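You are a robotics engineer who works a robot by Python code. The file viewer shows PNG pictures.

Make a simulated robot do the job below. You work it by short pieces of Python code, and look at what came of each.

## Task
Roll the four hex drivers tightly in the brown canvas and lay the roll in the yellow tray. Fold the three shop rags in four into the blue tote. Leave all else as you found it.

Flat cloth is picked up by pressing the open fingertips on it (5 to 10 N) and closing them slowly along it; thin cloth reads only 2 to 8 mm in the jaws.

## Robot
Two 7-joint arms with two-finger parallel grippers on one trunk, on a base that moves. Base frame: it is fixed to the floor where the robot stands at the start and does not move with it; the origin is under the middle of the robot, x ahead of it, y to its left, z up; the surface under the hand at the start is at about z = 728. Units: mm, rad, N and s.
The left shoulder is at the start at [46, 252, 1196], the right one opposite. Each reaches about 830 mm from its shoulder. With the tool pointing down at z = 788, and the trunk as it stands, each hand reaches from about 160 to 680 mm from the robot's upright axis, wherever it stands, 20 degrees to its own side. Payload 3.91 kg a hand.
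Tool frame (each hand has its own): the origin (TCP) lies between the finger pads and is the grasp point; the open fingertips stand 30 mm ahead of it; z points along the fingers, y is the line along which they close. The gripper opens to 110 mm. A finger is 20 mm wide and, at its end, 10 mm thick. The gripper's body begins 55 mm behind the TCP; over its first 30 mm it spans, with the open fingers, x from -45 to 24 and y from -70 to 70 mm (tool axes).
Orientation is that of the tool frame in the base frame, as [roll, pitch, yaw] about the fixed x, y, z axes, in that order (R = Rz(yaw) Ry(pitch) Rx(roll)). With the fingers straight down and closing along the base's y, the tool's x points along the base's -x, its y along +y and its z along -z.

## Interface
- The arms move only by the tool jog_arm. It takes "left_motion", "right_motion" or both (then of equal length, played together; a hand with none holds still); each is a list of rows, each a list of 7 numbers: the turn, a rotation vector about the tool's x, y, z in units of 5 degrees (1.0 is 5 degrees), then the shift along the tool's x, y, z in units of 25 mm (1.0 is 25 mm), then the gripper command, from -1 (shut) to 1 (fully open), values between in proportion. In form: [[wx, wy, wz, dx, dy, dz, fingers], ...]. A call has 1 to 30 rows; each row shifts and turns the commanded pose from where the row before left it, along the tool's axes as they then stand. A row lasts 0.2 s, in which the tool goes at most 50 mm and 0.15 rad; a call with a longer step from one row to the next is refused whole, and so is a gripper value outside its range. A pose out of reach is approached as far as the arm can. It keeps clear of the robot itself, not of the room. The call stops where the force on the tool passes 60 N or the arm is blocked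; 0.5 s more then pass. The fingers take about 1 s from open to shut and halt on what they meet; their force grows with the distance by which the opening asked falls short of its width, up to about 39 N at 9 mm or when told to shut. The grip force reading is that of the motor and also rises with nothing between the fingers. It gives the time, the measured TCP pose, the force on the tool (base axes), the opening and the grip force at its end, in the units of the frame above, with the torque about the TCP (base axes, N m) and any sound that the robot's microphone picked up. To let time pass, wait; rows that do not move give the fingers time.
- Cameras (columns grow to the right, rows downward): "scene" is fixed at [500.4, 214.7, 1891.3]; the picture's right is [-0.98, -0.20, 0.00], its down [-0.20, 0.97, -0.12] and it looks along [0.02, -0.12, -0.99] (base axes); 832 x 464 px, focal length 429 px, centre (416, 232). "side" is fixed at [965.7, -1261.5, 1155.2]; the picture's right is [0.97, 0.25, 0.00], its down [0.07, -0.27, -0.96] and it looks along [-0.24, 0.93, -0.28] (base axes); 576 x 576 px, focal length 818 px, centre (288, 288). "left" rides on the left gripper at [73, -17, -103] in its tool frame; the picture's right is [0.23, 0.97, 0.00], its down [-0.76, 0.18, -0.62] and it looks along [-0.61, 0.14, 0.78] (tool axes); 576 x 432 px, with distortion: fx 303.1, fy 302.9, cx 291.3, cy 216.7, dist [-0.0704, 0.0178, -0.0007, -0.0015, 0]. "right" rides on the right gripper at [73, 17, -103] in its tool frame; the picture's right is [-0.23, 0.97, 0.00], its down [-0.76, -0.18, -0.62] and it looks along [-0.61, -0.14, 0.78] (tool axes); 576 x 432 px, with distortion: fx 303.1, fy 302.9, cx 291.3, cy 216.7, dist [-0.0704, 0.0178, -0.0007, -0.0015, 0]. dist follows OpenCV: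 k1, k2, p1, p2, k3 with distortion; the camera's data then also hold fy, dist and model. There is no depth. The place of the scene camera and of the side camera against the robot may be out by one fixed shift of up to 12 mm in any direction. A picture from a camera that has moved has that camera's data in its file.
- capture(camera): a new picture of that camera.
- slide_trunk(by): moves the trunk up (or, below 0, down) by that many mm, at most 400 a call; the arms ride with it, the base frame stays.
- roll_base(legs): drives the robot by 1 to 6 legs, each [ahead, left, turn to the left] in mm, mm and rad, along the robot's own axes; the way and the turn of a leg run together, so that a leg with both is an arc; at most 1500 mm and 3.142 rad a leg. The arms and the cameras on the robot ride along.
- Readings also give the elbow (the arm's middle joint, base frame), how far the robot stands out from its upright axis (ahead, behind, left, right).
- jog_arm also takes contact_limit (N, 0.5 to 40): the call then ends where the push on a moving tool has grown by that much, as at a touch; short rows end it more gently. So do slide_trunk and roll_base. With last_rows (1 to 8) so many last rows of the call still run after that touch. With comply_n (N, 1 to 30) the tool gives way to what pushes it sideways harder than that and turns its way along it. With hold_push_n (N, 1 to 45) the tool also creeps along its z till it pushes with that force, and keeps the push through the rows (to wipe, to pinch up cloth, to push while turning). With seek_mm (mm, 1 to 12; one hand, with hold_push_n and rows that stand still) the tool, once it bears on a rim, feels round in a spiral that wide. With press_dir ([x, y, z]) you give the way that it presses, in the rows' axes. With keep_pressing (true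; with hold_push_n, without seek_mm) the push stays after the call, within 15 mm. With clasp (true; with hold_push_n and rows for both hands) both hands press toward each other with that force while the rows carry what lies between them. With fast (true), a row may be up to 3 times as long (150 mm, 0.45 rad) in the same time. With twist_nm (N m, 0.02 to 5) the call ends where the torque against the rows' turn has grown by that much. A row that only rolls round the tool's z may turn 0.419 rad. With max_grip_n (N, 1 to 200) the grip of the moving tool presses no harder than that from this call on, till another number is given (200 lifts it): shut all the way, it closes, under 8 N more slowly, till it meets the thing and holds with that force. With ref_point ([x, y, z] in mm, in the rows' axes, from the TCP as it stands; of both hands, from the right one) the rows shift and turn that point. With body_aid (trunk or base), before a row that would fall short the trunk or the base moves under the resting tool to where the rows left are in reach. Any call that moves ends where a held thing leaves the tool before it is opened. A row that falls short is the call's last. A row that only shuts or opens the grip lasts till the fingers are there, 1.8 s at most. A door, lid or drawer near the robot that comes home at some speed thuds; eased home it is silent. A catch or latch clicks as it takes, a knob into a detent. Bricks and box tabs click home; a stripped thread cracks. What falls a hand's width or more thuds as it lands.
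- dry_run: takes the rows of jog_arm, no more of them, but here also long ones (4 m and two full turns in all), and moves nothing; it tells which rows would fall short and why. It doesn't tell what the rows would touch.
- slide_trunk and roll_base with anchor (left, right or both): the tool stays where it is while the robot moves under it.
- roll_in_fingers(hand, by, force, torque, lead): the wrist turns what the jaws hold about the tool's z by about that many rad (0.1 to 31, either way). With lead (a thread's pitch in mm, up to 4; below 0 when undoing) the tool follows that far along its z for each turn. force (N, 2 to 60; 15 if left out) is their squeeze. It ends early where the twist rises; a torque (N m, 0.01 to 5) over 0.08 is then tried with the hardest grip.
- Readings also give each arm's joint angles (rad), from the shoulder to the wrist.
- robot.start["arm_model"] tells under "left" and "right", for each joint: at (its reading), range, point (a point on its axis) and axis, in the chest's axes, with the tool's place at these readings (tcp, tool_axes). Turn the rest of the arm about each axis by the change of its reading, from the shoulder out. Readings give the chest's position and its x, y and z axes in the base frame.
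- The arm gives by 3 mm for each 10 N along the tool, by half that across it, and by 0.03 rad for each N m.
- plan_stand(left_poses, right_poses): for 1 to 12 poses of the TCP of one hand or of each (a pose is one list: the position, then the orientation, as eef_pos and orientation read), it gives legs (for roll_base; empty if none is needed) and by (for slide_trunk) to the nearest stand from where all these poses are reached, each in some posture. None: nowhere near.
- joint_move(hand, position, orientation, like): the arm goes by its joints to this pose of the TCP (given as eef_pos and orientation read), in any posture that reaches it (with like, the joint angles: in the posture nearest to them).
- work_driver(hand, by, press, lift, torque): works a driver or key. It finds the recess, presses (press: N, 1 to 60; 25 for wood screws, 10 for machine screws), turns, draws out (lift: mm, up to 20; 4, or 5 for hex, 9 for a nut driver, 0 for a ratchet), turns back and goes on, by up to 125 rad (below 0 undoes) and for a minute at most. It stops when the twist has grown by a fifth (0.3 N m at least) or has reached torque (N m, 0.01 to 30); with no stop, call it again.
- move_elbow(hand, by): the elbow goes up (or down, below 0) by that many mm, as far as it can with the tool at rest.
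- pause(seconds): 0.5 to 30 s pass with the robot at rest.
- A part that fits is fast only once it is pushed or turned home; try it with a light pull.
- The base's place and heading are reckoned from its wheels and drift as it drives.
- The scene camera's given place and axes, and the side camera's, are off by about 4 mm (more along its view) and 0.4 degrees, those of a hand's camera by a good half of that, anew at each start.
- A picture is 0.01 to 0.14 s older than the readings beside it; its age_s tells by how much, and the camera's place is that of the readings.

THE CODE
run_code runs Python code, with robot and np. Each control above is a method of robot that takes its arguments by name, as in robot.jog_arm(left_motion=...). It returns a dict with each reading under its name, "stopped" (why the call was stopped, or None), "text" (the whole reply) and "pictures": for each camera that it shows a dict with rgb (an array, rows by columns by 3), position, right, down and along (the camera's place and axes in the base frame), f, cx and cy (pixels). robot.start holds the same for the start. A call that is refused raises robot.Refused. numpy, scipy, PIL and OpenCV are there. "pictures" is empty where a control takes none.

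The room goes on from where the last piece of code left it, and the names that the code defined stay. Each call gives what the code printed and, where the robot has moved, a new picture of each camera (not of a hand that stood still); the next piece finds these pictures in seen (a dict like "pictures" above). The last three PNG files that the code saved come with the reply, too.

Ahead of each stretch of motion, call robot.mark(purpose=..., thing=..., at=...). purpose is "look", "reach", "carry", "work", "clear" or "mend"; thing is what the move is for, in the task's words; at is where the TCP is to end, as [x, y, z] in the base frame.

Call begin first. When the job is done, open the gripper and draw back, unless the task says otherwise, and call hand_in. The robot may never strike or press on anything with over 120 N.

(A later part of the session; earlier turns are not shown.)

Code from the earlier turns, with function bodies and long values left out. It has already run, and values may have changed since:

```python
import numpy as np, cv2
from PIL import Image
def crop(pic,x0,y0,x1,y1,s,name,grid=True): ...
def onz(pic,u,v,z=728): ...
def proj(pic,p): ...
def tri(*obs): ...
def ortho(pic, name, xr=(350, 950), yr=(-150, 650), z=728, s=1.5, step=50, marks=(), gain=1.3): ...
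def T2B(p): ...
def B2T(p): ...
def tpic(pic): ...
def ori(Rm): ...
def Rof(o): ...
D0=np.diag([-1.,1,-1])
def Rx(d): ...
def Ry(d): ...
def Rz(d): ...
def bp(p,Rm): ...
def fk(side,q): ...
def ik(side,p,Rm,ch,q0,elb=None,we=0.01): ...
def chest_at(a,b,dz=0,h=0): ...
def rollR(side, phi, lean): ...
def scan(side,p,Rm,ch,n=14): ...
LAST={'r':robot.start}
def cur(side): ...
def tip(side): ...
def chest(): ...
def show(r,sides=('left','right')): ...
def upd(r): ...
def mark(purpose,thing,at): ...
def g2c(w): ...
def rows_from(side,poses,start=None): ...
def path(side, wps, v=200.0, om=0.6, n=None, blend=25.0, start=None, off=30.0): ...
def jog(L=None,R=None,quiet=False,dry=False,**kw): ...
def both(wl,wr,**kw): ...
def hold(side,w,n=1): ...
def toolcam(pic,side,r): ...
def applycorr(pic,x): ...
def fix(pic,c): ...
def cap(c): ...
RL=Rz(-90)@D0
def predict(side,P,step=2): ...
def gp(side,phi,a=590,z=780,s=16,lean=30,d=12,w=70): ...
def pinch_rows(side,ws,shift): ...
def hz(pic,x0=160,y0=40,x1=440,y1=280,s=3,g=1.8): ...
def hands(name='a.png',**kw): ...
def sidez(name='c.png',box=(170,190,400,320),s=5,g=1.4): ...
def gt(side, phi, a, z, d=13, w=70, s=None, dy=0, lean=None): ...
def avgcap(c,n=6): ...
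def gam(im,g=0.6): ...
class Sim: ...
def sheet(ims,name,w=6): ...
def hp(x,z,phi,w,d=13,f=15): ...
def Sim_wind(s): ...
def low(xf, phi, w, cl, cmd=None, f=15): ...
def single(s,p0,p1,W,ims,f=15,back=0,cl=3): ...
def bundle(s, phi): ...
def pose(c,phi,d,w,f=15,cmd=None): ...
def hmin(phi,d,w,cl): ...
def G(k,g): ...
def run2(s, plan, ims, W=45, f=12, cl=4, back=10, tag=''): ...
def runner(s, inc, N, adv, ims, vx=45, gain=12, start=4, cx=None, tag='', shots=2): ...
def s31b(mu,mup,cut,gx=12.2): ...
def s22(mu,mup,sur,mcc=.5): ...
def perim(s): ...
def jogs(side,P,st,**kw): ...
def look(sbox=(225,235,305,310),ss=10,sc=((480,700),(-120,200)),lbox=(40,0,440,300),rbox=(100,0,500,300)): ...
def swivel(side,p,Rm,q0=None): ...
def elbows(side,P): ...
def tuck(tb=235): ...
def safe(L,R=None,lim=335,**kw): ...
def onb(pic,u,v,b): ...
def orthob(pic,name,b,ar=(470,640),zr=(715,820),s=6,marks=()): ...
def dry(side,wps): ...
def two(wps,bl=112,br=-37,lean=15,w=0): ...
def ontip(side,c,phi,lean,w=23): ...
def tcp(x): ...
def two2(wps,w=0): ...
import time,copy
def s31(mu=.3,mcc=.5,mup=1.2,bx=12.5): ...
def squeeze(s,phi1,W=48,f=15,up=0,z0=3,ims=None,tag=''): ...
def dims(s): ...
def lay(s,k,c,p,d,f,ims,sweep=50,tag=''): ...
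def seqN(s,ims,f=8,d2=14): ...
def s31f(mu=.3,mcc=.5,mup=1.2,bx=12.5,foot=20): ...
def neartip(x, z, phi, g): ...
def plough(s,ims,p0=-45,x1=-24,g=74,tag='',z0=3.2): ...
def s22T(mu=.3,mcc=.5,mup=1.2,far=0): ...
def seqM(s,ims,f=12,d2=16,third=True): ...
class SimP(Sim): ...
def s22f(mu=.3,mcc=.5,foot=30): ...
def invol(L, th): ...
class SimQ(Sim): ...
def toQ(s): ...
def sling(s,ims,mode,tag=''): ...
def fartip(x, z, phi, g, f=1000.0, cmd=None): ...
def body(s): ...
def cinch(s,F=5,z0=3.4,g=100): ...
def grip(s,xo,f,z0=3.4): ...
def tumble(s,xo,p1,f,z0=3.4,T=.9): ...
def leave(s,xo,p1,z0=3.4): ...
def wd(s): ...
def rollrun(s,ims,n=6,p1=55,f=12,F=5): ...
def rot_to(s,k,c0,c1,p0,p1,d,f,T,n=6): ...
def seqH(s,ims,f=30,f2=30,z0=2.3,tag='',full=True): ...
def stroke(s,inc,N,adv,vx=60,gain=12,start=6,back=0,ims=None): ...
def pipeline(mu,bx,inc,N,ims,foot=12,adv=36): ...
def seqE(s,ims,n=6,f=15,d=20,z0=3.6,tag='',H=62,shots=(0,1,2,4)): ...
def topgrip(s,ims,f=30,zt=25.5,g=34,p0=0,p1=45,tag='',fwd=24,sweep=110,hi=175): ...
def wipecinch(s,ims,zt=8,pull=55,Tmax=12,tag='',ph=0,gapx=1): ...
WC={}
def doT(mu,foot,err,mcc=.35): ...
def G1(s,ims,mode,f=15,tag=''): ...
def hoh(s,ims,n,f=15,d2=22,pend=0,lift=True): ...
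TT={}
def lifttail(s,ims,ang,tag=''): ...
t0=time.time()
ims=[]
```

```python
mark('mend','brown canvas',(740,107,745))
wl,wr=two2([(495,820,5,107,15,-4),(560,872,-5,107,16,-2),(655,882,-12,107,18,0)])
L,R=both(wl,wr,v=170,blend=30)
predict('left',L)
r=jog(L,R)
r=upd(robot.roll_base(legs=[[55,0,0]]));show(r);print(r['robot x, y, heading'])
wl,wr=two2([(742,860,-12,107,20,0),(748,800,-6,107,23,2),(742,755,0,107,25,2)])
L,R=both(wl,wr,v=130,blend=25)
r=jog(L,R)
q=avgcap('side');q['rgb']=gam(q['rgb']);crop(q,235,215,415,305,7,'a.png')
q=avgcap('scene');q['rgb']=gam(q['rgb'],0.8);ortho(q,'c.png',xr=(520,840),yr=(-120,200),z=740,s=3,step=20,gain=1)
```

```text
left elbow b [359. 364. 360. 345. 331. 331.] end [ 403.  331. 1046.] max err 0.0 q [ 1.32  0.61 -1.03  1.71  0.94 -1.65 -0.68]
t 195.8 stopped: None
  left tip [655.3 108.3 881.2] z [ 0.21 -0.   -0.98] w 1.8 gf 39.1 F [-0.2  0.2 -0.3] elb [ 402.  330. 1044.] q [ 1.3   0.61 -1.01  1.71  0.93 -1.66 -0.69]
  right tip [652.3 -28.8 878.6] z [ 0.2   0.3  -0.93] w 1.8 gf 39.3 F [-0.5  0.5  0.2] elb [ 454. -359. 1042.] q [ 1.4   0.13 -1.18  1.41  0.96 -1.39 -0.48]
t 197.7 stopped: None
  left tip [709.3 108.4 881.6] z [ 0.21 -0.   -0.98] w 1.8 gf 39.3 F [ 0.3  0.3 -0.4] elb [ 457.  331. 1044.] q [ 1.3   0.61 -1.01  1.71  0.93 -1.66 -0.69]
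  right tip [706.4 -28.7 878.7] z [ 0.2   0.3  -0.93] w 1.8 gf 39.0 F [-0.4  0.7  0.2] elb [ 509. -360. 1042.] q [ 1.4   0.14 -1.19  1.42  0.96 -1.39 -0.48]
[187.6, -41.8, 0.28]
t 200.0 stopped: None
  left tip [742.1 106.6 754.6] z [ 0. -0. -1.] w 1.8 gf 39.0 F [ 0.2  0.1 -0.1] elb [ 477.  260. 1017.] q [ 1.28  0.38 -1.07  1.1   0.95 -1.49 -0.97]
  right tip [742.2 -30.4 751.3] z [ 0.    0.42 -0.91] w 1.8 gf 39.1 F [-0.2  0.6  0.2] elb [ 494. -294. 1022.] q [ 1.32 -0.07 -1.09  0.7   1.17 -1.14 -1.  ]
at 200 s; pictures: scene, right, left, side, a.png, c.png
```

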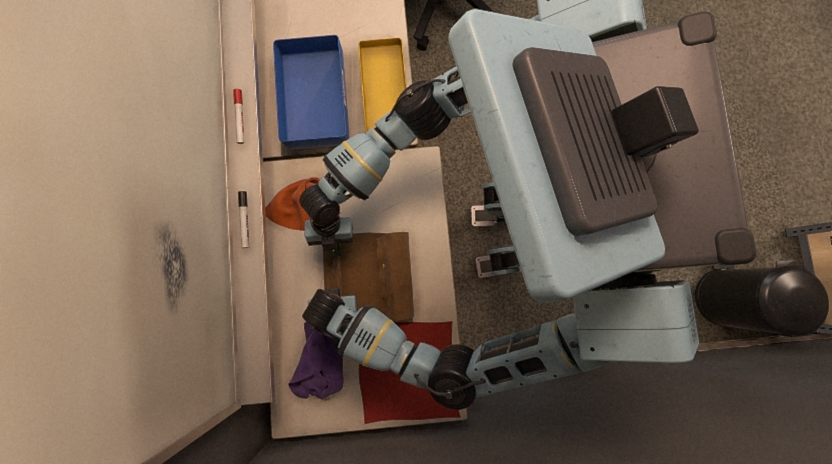

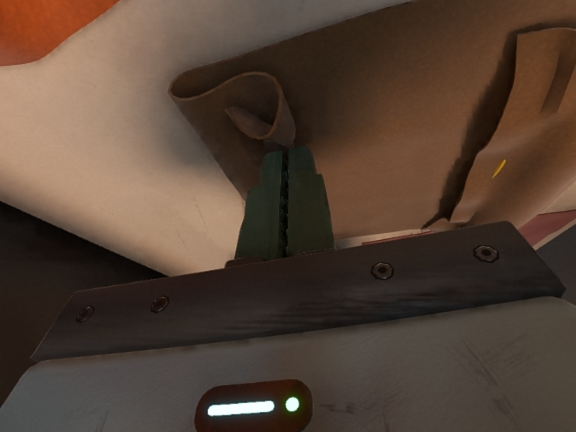

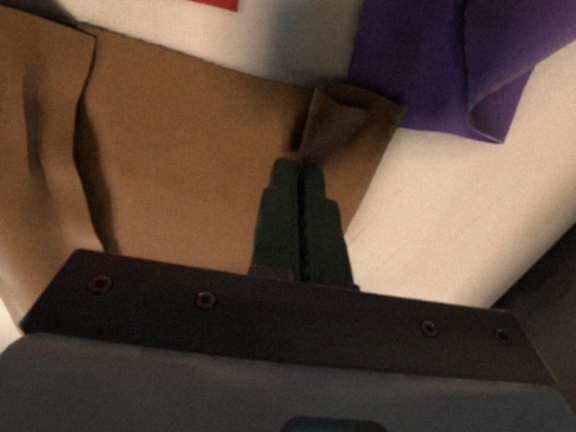

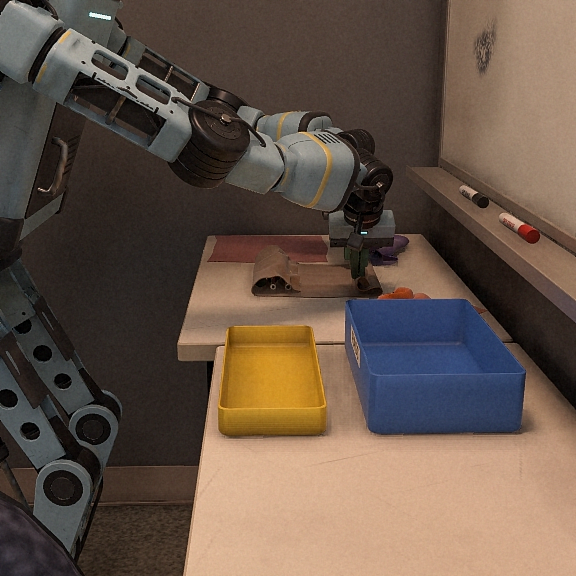

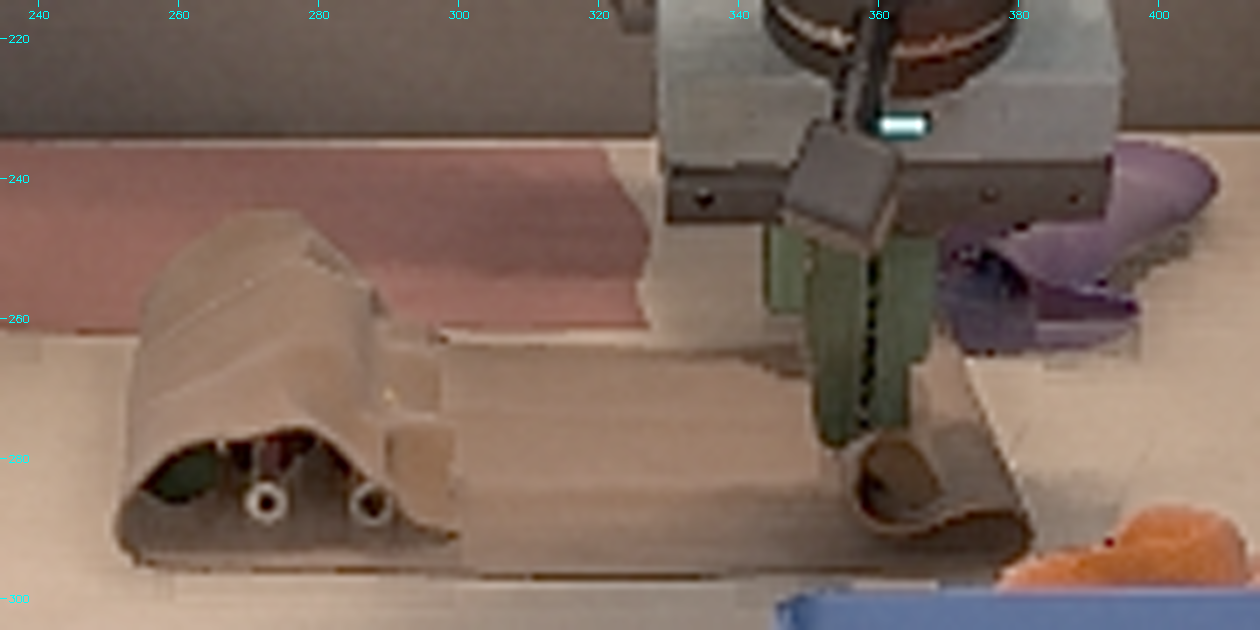

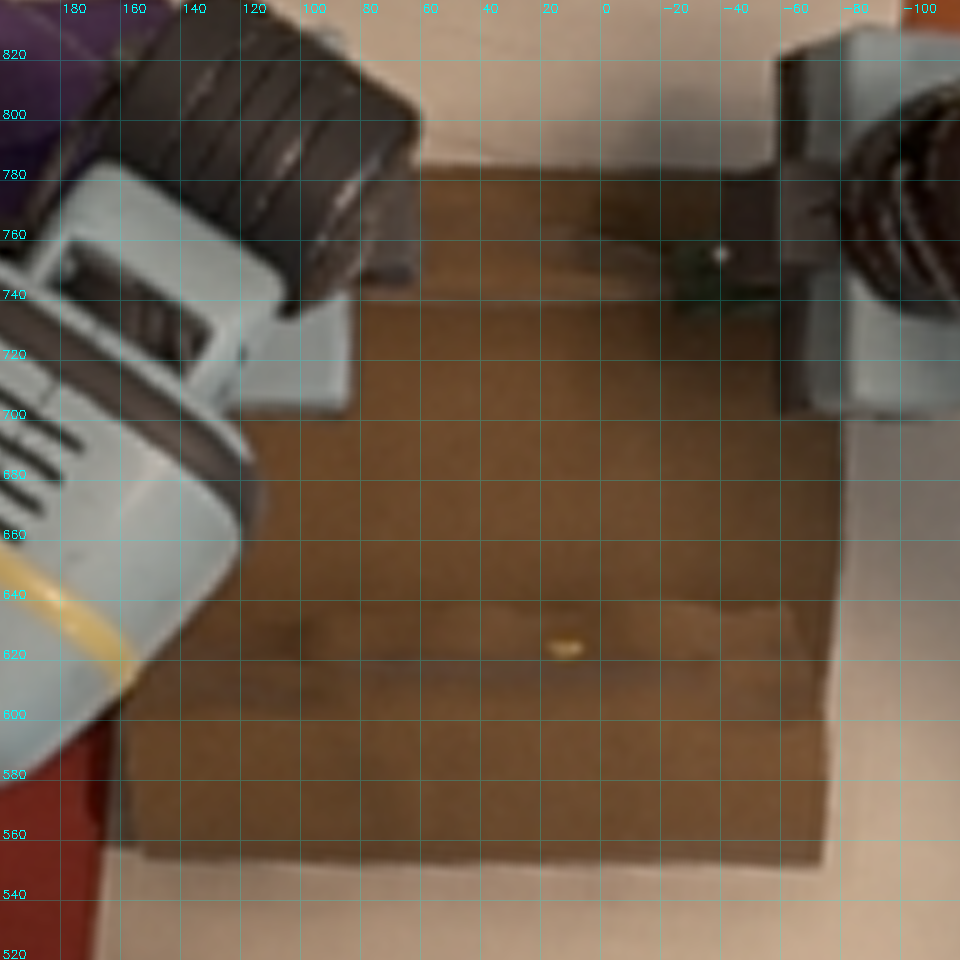

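```python
wl,wr=two2([(736,743,0,107,25,2)])
L,R=both(wl,wr,v=60)
L+=[(L[-1][0],L[-1][1],15)]*2;R+=[(R[-1][0],R[-1][1],15)]*2
r=jog(L,R,quiet=True)
wl=[((712,107,747),RL,17),((690,118,775),rollR('left',0,5),18),((630,165,800),rollR('left',0,20),18),((590,185,800),rollR('left',0,25),18)]
wr=[((711,-30,743),rollR('right',0,25),17),((690,-22,772),rollR('right',3,22),18),((660,10,795),rollR('right',10,15),20),((640,30,790),rollR('right',15,10),20)]
L,R=both(wl,wr,v=120,blend=15)
predict('left',L)
r=jog(L,R)
look(sbox=(235,215,395,305),ss=8,sc=((520,840),(-120,200)),lbox=(60,0,460,300),rbox=(100,0,500,300))
```

```text
left elbow b [269. 309. 353. 393. 424. 431.] end [ 324.  431. 1034.] max err 0.0 q [ 0.84  1.   -0.78  1.82  1.41 -1.27 -1.03]
t 204.4 stopped: stopped in row 9 (left hand): the arm was blocked (forearm on something outside); the commanded pose is now the measured one
  left tip [633.8 149.  797.4] z [-0.   -0.32 -0.95] w 17.9 gf 0.0 F [-0.4  0.  -0.1] elb [ 376.  388. 1013.] q [ 1.    0.82 -0.86  1.7   1.25 -1.4  -0.94]
  right tip [665.4   2.7 790.1] z [-0.14  0.29 -0.95] w 20.8 gf 0.1 F [-0.2  0.7  0.1] elb [ 495. -290. 1024.] q [ 1.34 -0.08 -1.18  0.96  1.15 -1.41 -0.65]
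at 204 s; hardest press of base, trunk or arm so far: 56 N; pictures: scene, right, left, side, a.png, b.png, c.png
```

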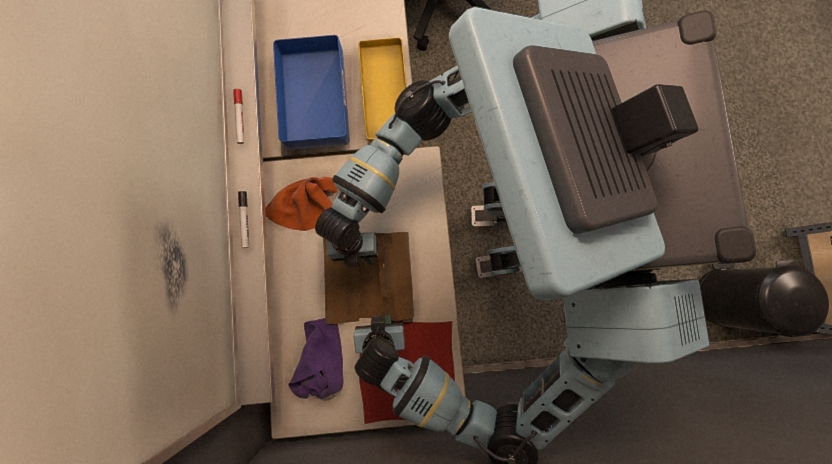

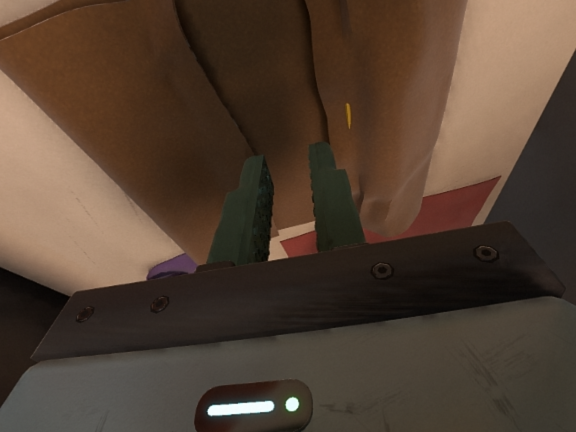

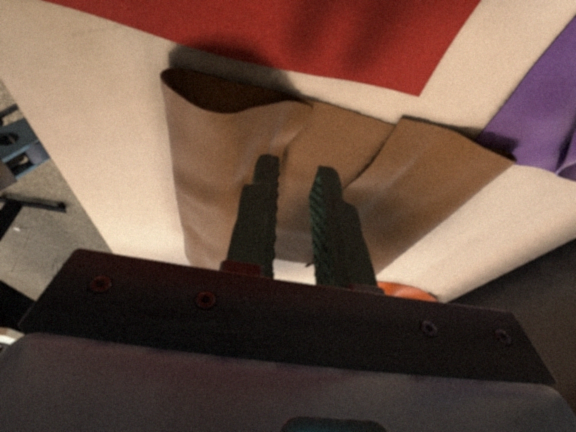

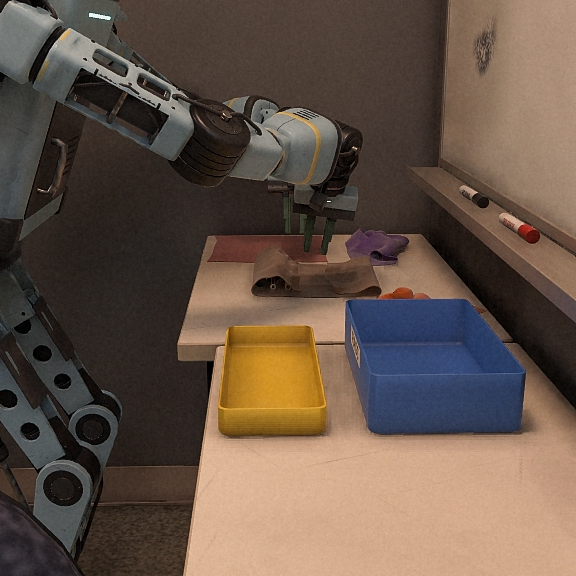

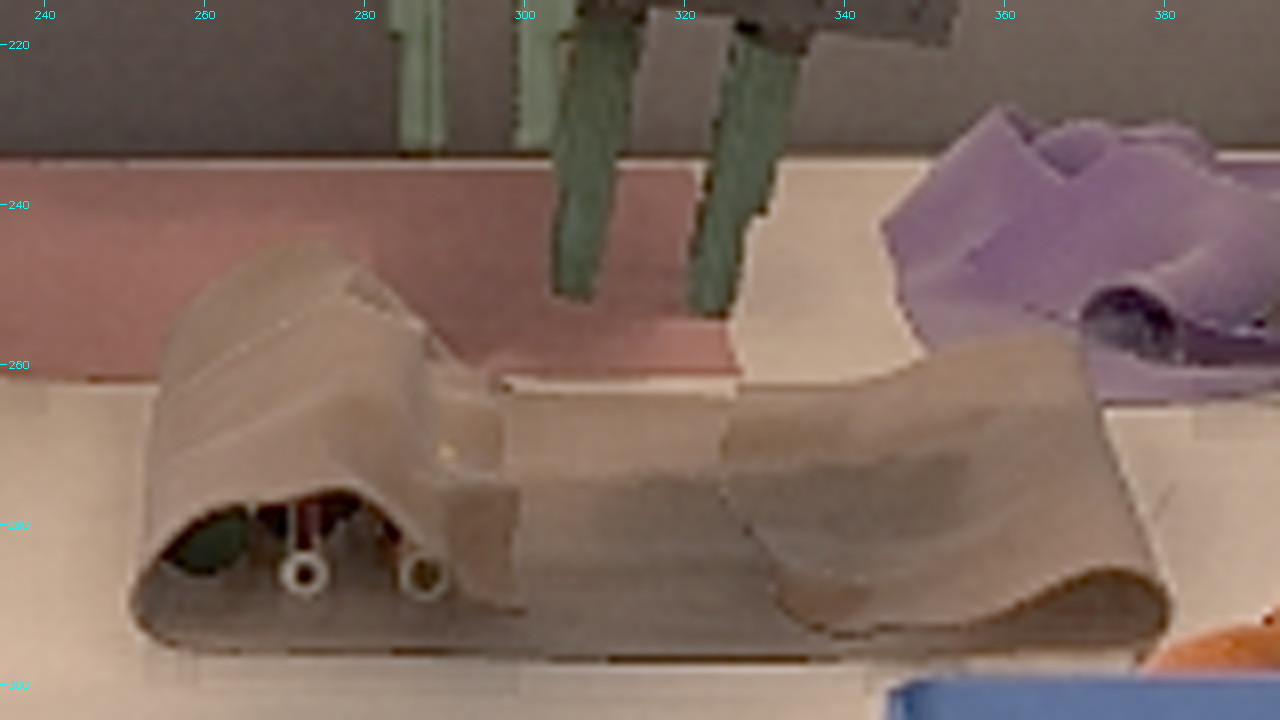

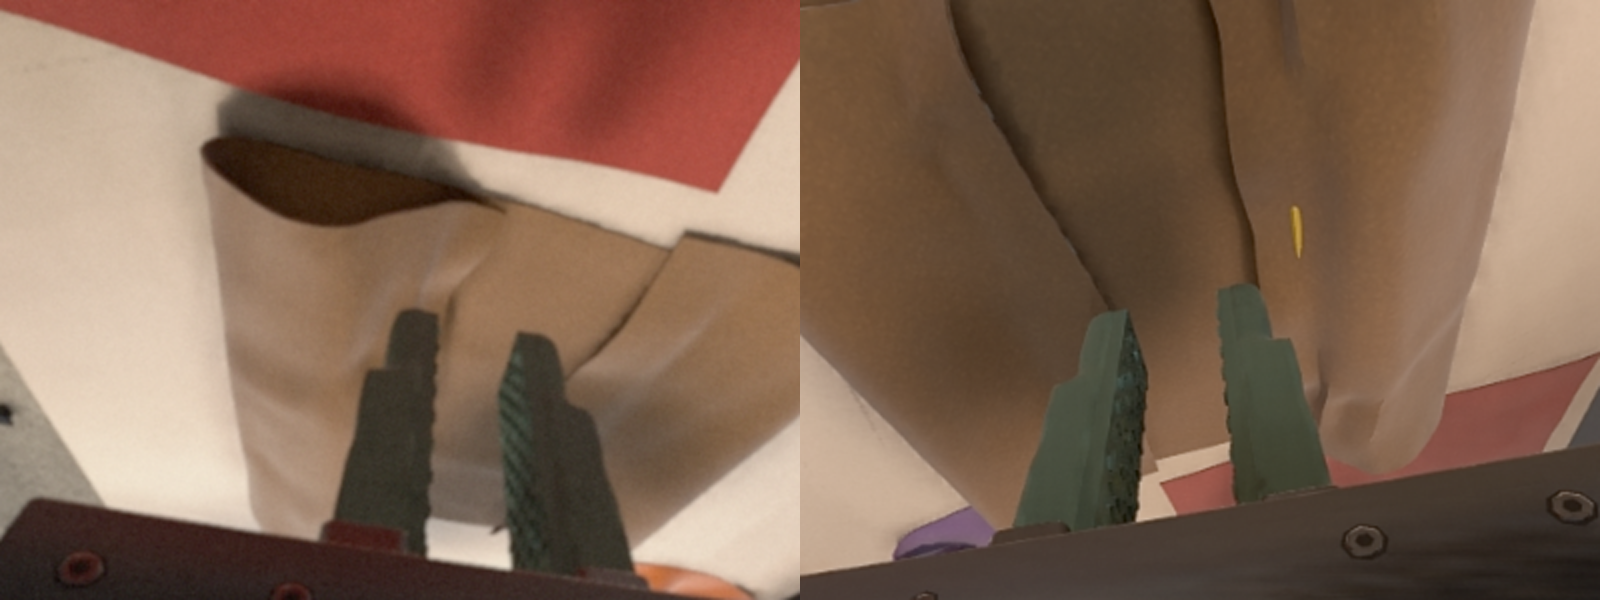

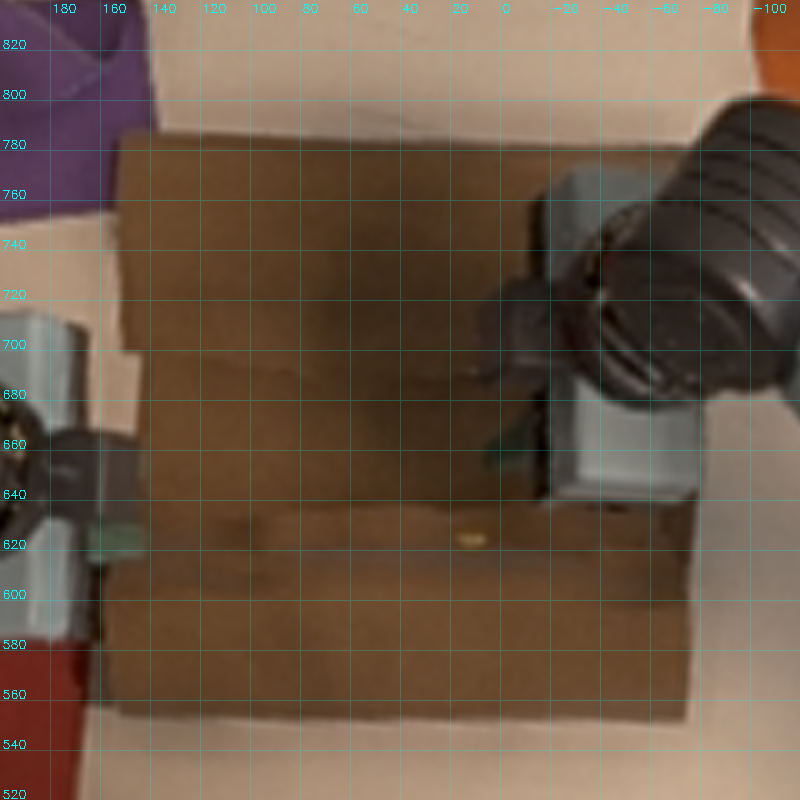

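```python
_jog0=jog
def jog(L=None,R=None,quiet=False,dry=False,**kw):
    if L and not dry:
        E=elbows('left',L);b0=B2T(LAST['r']['left_elbow'])[1]
        m=E[:,1]+np.minimum(np.arange(1,len(E)+1)*3.0,35)*(E[:,2]<935)+np.minimum(np.arange(1,len(E)+1)*1.0,6)
        if m.max()>max(372,min(b0,372)+3): raise RuntimeError(f'left elbow would reach b={m.max():.0f} at row {int(m.argmax())}')
    return _jog0(L,R,quiet=quiet,dry=dry,**kw)
mark('mend','left elbow off the wall',tip('left'))
p,Rm=cur('left');swivel('left',p,Rm)
r=upd(robot.move_elbow(hand='left',by=-85));show(r,['left'])
```

```text
   [ 0.67  0.21 -0.02  1.71  0.59 -1.98 -1.37] 1.0 [344. 229. 898.] [ 634.  219. 1005.]
   [ 0.68  0.3  -0.11  1.71  0.7  -1.92 -1.29] 0.4 [344. 256. 906.] [ 634.  219. 1006.]
   [ 0.71  0.46 -0.27  1.71  0.87 -1.8  -1.16] 0.6 [347. 299. 925.] [ 634.  219. 1006.]
   [ 0.76  0.58 -0.42  1.71  0.99 -1.69 -1.08] 0.9 [352. 331. 946.] [ 633.  220. 1006.]
t 205.9 stopped: None
  left tip [634.4 150.4 796.4] z [-0.   -0.32 -0.95] w 17.9 gf 0.1 F [ 0.2  0.9 -0.2] elb [348. 308. 928.] q [ 0.72  0.48 -0.3   1.71  0.9  -1.78 -1.14]
at 206 s; hardest press of base, trunk or arm so far: 56 N; pictures: scene, side
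```

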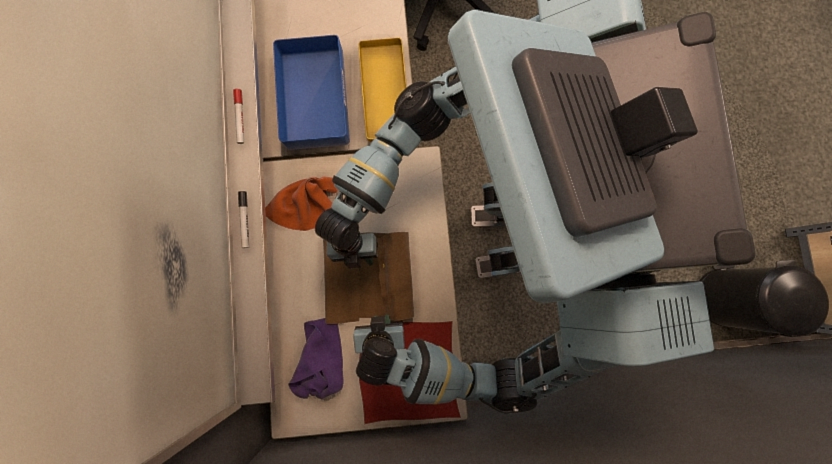

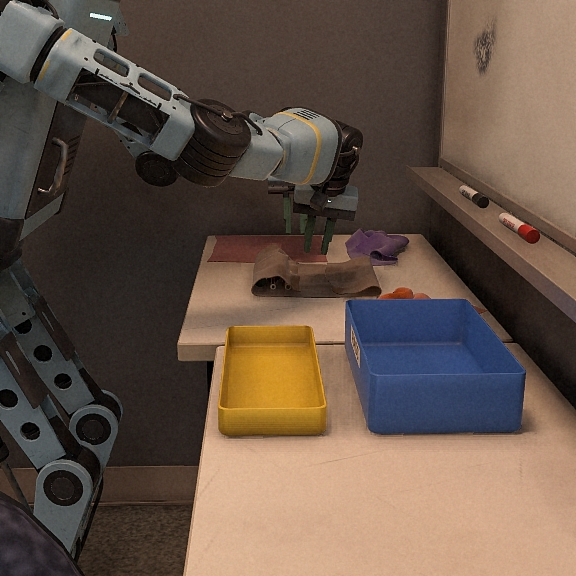

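```python
rr=avgcap('right',6);q=avgcap('side',12);sc=avgcap('scene',10);l=avgcap('left',6)
for s_ in ('left','right'):
    p,Rm=cur(s_);w=LAST['r'][s_+'_gripper_width']
    print(s_,[proj(q,tip(s_)+sg*(w/2+5)*Rm[:,1]).round(1) for sg in (1,-1)])
print('yellow poke',tri((rr,348.5,115.5),(q,290.4,270.9)))
a=dict(rr);a['rgb']=gam(rr['rgb'],.6);crop(a,270,0,430,260,4,'a.png')
a=dict(q);a['rgb']=gam(q['rgb']*1.3,.7);crop(a,275,225,335,300,14,'b.png')
for v,u in ((30,309),(70,313),(110,322),(135,327)):
    print(v,[ (onz(rr,u,v,z).round(0),proj(q,onz(rr,u,v,z)).round(1)) for z in (735,742,749)])
```

```text
left [array([303.8, 231.1]), array([290.1, 231.2])]
right [array([308.4, 250.3]), array([324.7, 252.6])]
yellow poke (array([620.03439085,  21.21842104, 746.7830219 ]), [2.263085528884852, 2.2630855288849028])
30 [(array([636., -31., 735.]), array([300.7, 284.9])), (array([637., -34., 742.]), array([301.5, 281.7])), (array([638., -37., 749.]), array([302.3, 278.5]))]
70 [(array([637.,  -9., 735.]), array([301.2, 281.6])), (array([638., -13., 742.]), array([301.9, 278.6])), (array([640., -17., 749.]), array([302.7, 275.6]))]
110 [(array([636.,  19., 735.]), array([300. , 277.6])), (array([637.,  14., 742.]), array([300.7, 274.8])), (array([639.,   9., 749.]), array([301.5, 271.9]))]
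135 [(array([636.,  40., 735.]), array([299.3, 274.6])), (array([637.,  34., 742.]), array([300.1, 271.9])), (array([638.,  28., 749.]), array([300.9, 269.2]))]
at 206 s; hardest press of base, trunk or arm so far: 56 N; pictures: a.png, b.png
```

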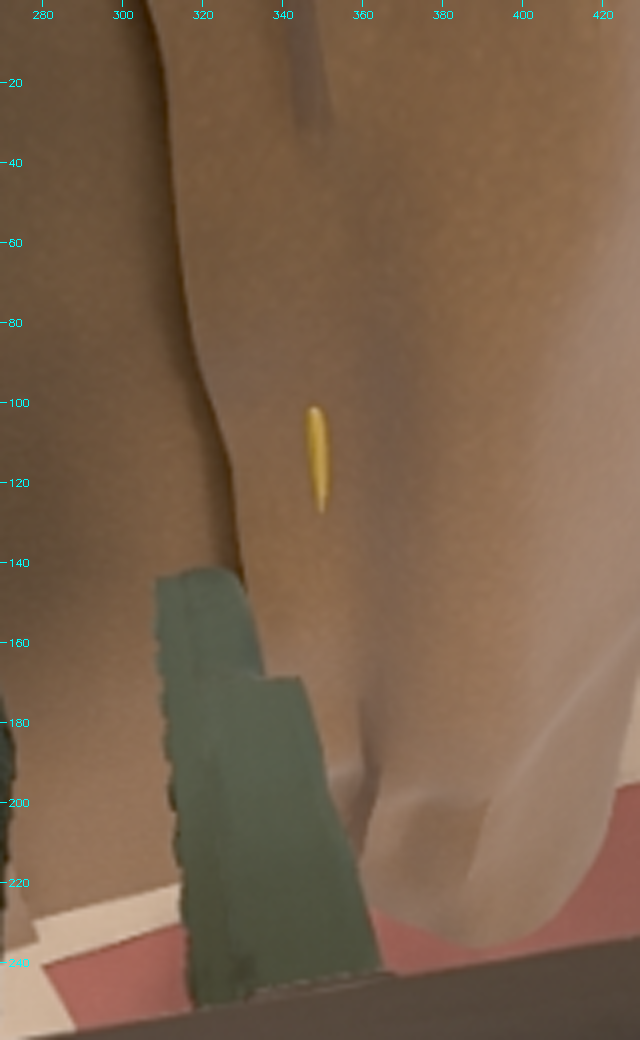

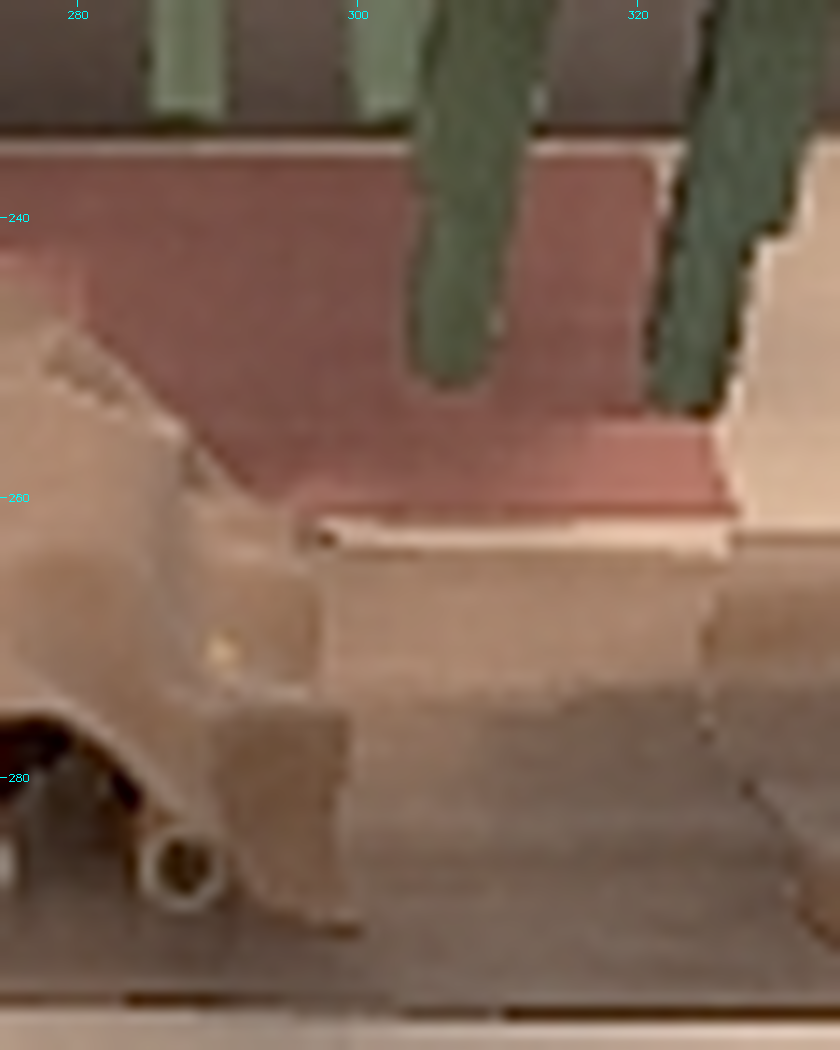

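```python
def DP(phi,yaw=0): return Ry(phi)@Rz(yaw)@D0
dry('right',[((640,35,790),DP(0,30)),((621,42,752),DP(0)),((600,42,820),DP(-5)),((520,40,820),DP(-15)),((470,35,765),DP(-20))])
L=path('left',[((600,165,815),rollR('left',0,15),18)]);predict('left',L)
```

```text
right every row is in reach
left elbow b [317. 326.] end [327. 326. 929.] max err 0.0 q [ 0.65  0.54 -0.28  1.88  0.9  -1.86 -1.06]
at 206 s; hardest press of base, trunk or arm so far: 56 N; pictures: scene, side
```

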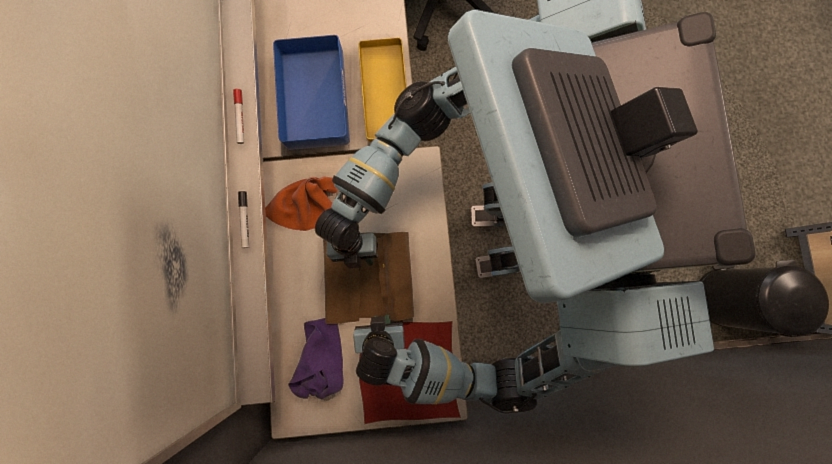

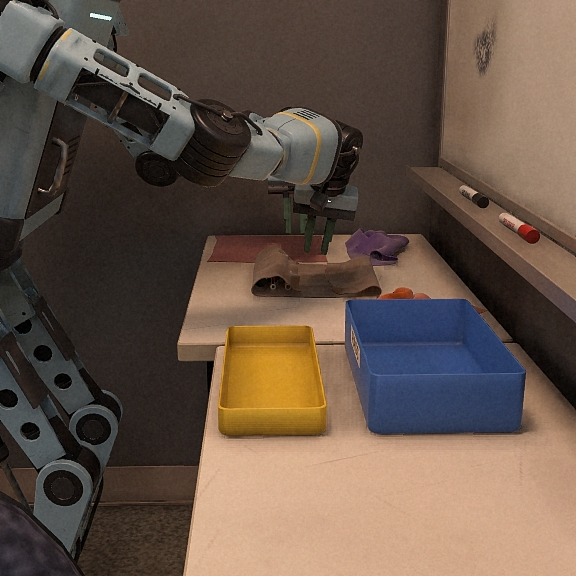

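```python
mark('mend','brown canvas',(622,42,750))
R=path('right',[((635,30,792),DP(0,25),28),((622,42,778),DP(0),28),((622,42,754),DP(0),28)],v=110,om=0.7,blend=12)
r=jog(None,R)
r=jog(None,hold('right',28,4),hold_push_n=5)
r=jog(None,pinch_rows('right',[24,20,16,12.5,0,0,0],(0,0,0)),hold_push_n=5)
q=avgcap('side');q['rgb']=gam(q['rgb']);crop(q,235,225,335,305,10,'a.png')
l=avgcap('left',4);rr=avgcap('right',4)
Image.fromarray(np.hstack([cv2.resize(gam(x['rgb'][b[1]:b[3],b[0]:b[2]],.6),None,fx=2,fy=2,interpolation=cv2.INTER_CUBIC) for x,b in ((l,(60,0,460,300)),(rr,(100,0,500,300)))])).save('b.png')
```

```text
t 209.2 stopped: None
  right tip [622.4  42.4 754.3] z [ 0.  0. -1.] w 26.8 gf 0.0 F [0.6 0.3 2.5] elb [ 461. -218. 1008.] q [ 1.24 -0.3  -1.22  0.9   0.72 -1.53  1.09]
t 210.2 stopped: None
  right tip [622.6  41.8 753.8] z [ 0.  0. -1.] w 26.8 gf 0.0 F [1.4 0.3 4.2] elb [ 461. -218. 1008.] q [ 1.24 -0.3  -1.22  0.89  0.72 -1.53  1.08]
t 217.4 stopped: None
  right tip [622.5  42.  750.4] z [ 0.  0. -1.] w 2.3 gf 6.8 F [1.8 0.2 5. ] elb [ 460. -218. 1007.] q [ 1.23 -0.3  -1.22  0.88  0.72 -1.52  1.08]
at 218 s; hardest press of base, trunk or arm so far: 56 N; pictures: scene, right, side, a.png, b.png
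```

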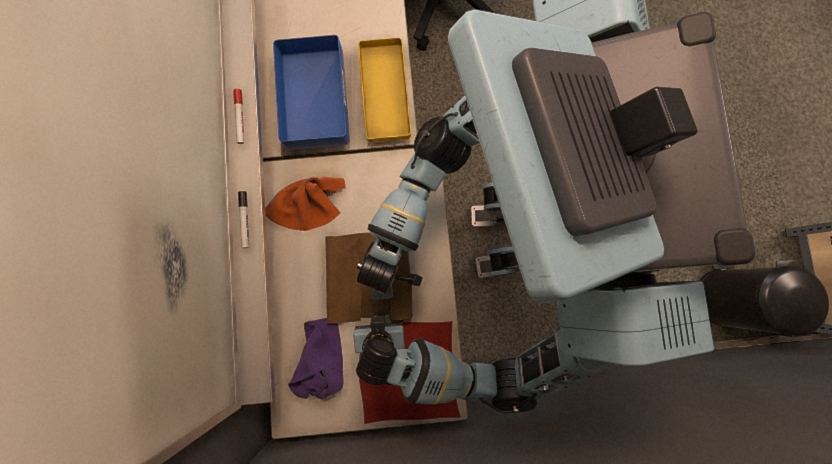

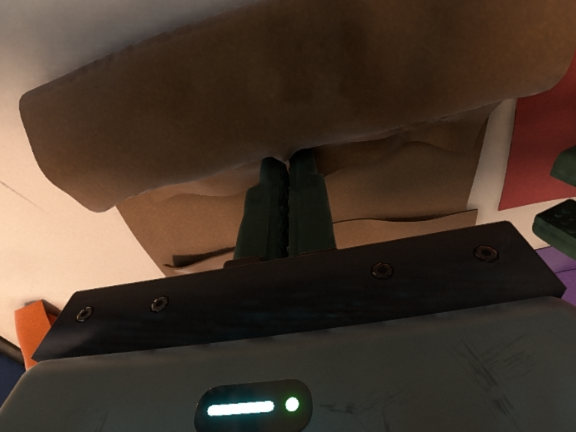

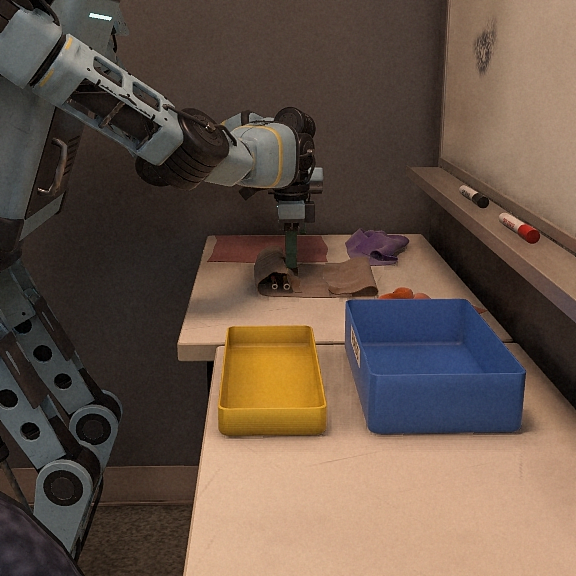

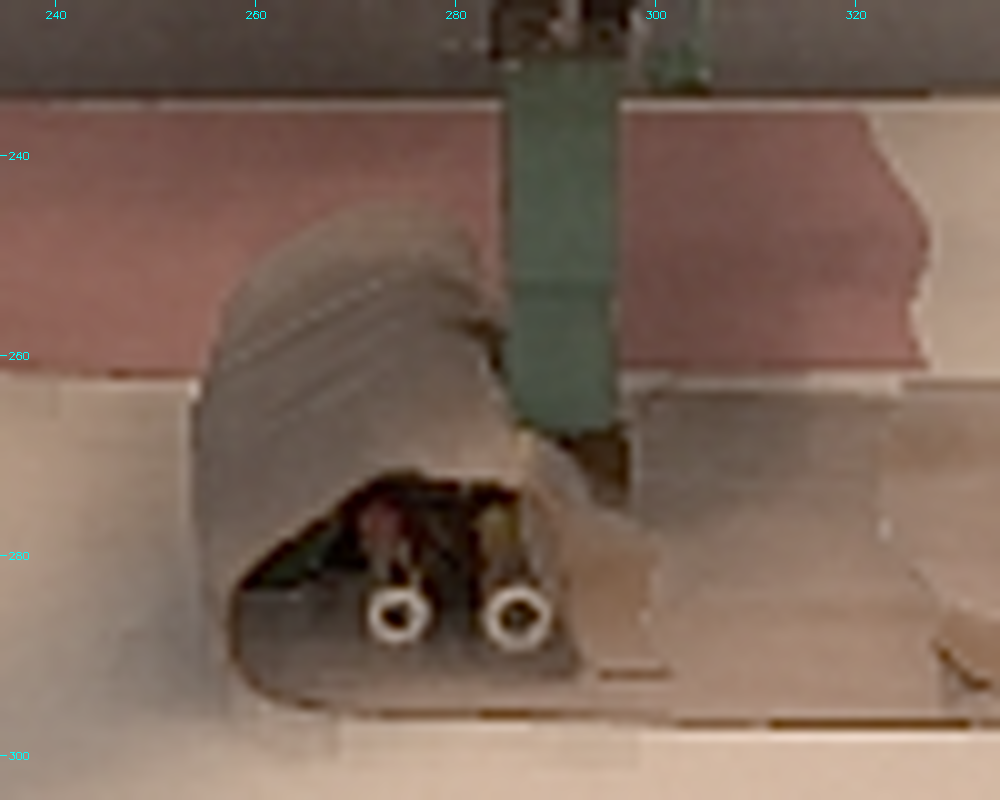

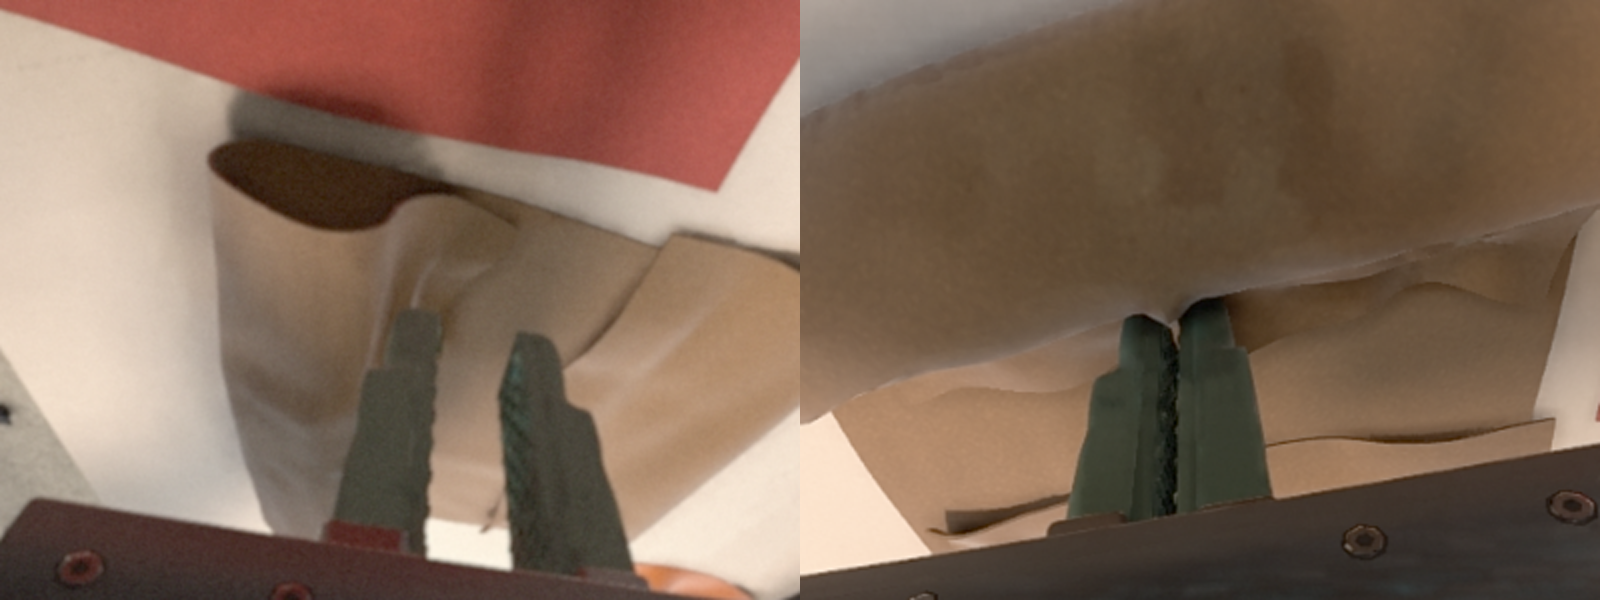

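```python
print(r['text'][:1500])
```

```text
t: 217.4
left_eef_pos: [565.8, 328.6, 824.9]
left_orientation: [3.138, 0.326, 1.845]
left_ft_force: [0.1, 0.9, -0.1]
left_mean force: [-0.11, 0.76, -0.16]
left_torque: [-0.13, 0.0, -0.02]
left_gripper_width: 17.9
left_finger_force: 0.2
left_joint angles: [0.723, 0.483, -0.305, 1.707, 0.897, -1.775, -1.14]
left_elbow: [249.9, 392.1, 927.9]
right_eef_pos: [586.8, 211.9, 780.4]
right_orientation: [3.14, 0.002, -2.864]
right_ft_force: [1.7, 0.7, 5.0]
right_mean force: [1.59, 0.61, 4.55]
right_torque: [-0.04, -0.07, 0.01]
right_gripper_width: 2.3
right_finger_force: 6.8
right_joint angles: [1.23, -0.297, -1.216, 0.881, 0.719, -1.524, 1.079]
right_elbow: [502.0, -83.1, 1006.8]
right joints allow a turn about the tool's z of: [0.0, -4.189]
trunk travel left (down, up): [-454.0, 61.0]
robot x, y, heading: [187.9, -41.5, 0.28]
stands out: [520.0, 280.0, 470.0, 320.0]
chest position: [212.4, -33.6, 1203.0]
chest axes: [[0.9026, 0.2601, -0.343], [-0.2769, 0.9609, 0.0001], [0.3296, 0.0949, 0.9394]]
hardest press of base, trunk or arm so far: 56 N
stops so far: 1
at 218 s; hardest press of base, trunk or arm so far: 56 N; pictures: none, as the robot has not moved
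```

```python
r=jog(None,path('right',[((617,42,783),DP(0),0)],v=70))
if r['right_gripper_width']>0.8:
    R=path('right',[((585,42,815),DP(-5),0),((530,40,811),DP(-12),0),((485,37,782),DP(-18),0),((476,36,762),DP(-20),0)],v=120,blend=20)
    r=jog(None,R)
look(sbox=(205,225,335,305),ss=9,sc=((440,720),(-120,200)),lbox=(60,0,460,300))
```

```text
t 218.7 stopped: None
  right tip [616.6  42.  781.5] z [ 0.  0. -1.] w 2.1 gf 6.6 F [-0.5  0.2  0. ] elb [ 466. -227. 1008.] q [ 1.24 -0.27 -1.19  1.01  0.73 -1.62  1.12]
t 221.1 stopped: None
  right tip [475.8  35.2 761.8] z [ 0.34  0.   -0.94] w 2.3 gf 7.2 F [0.5 0.7 0. ] elb [ 415. -272.  940.] q [ 1.01 -0.12 -1.55  1.65  0.32 -1.77  1.61]
at 222 s; hardest press of base, trunk or arm so far: 56 N; pictures: scene, right, side, a.png, b.png, c.png
```

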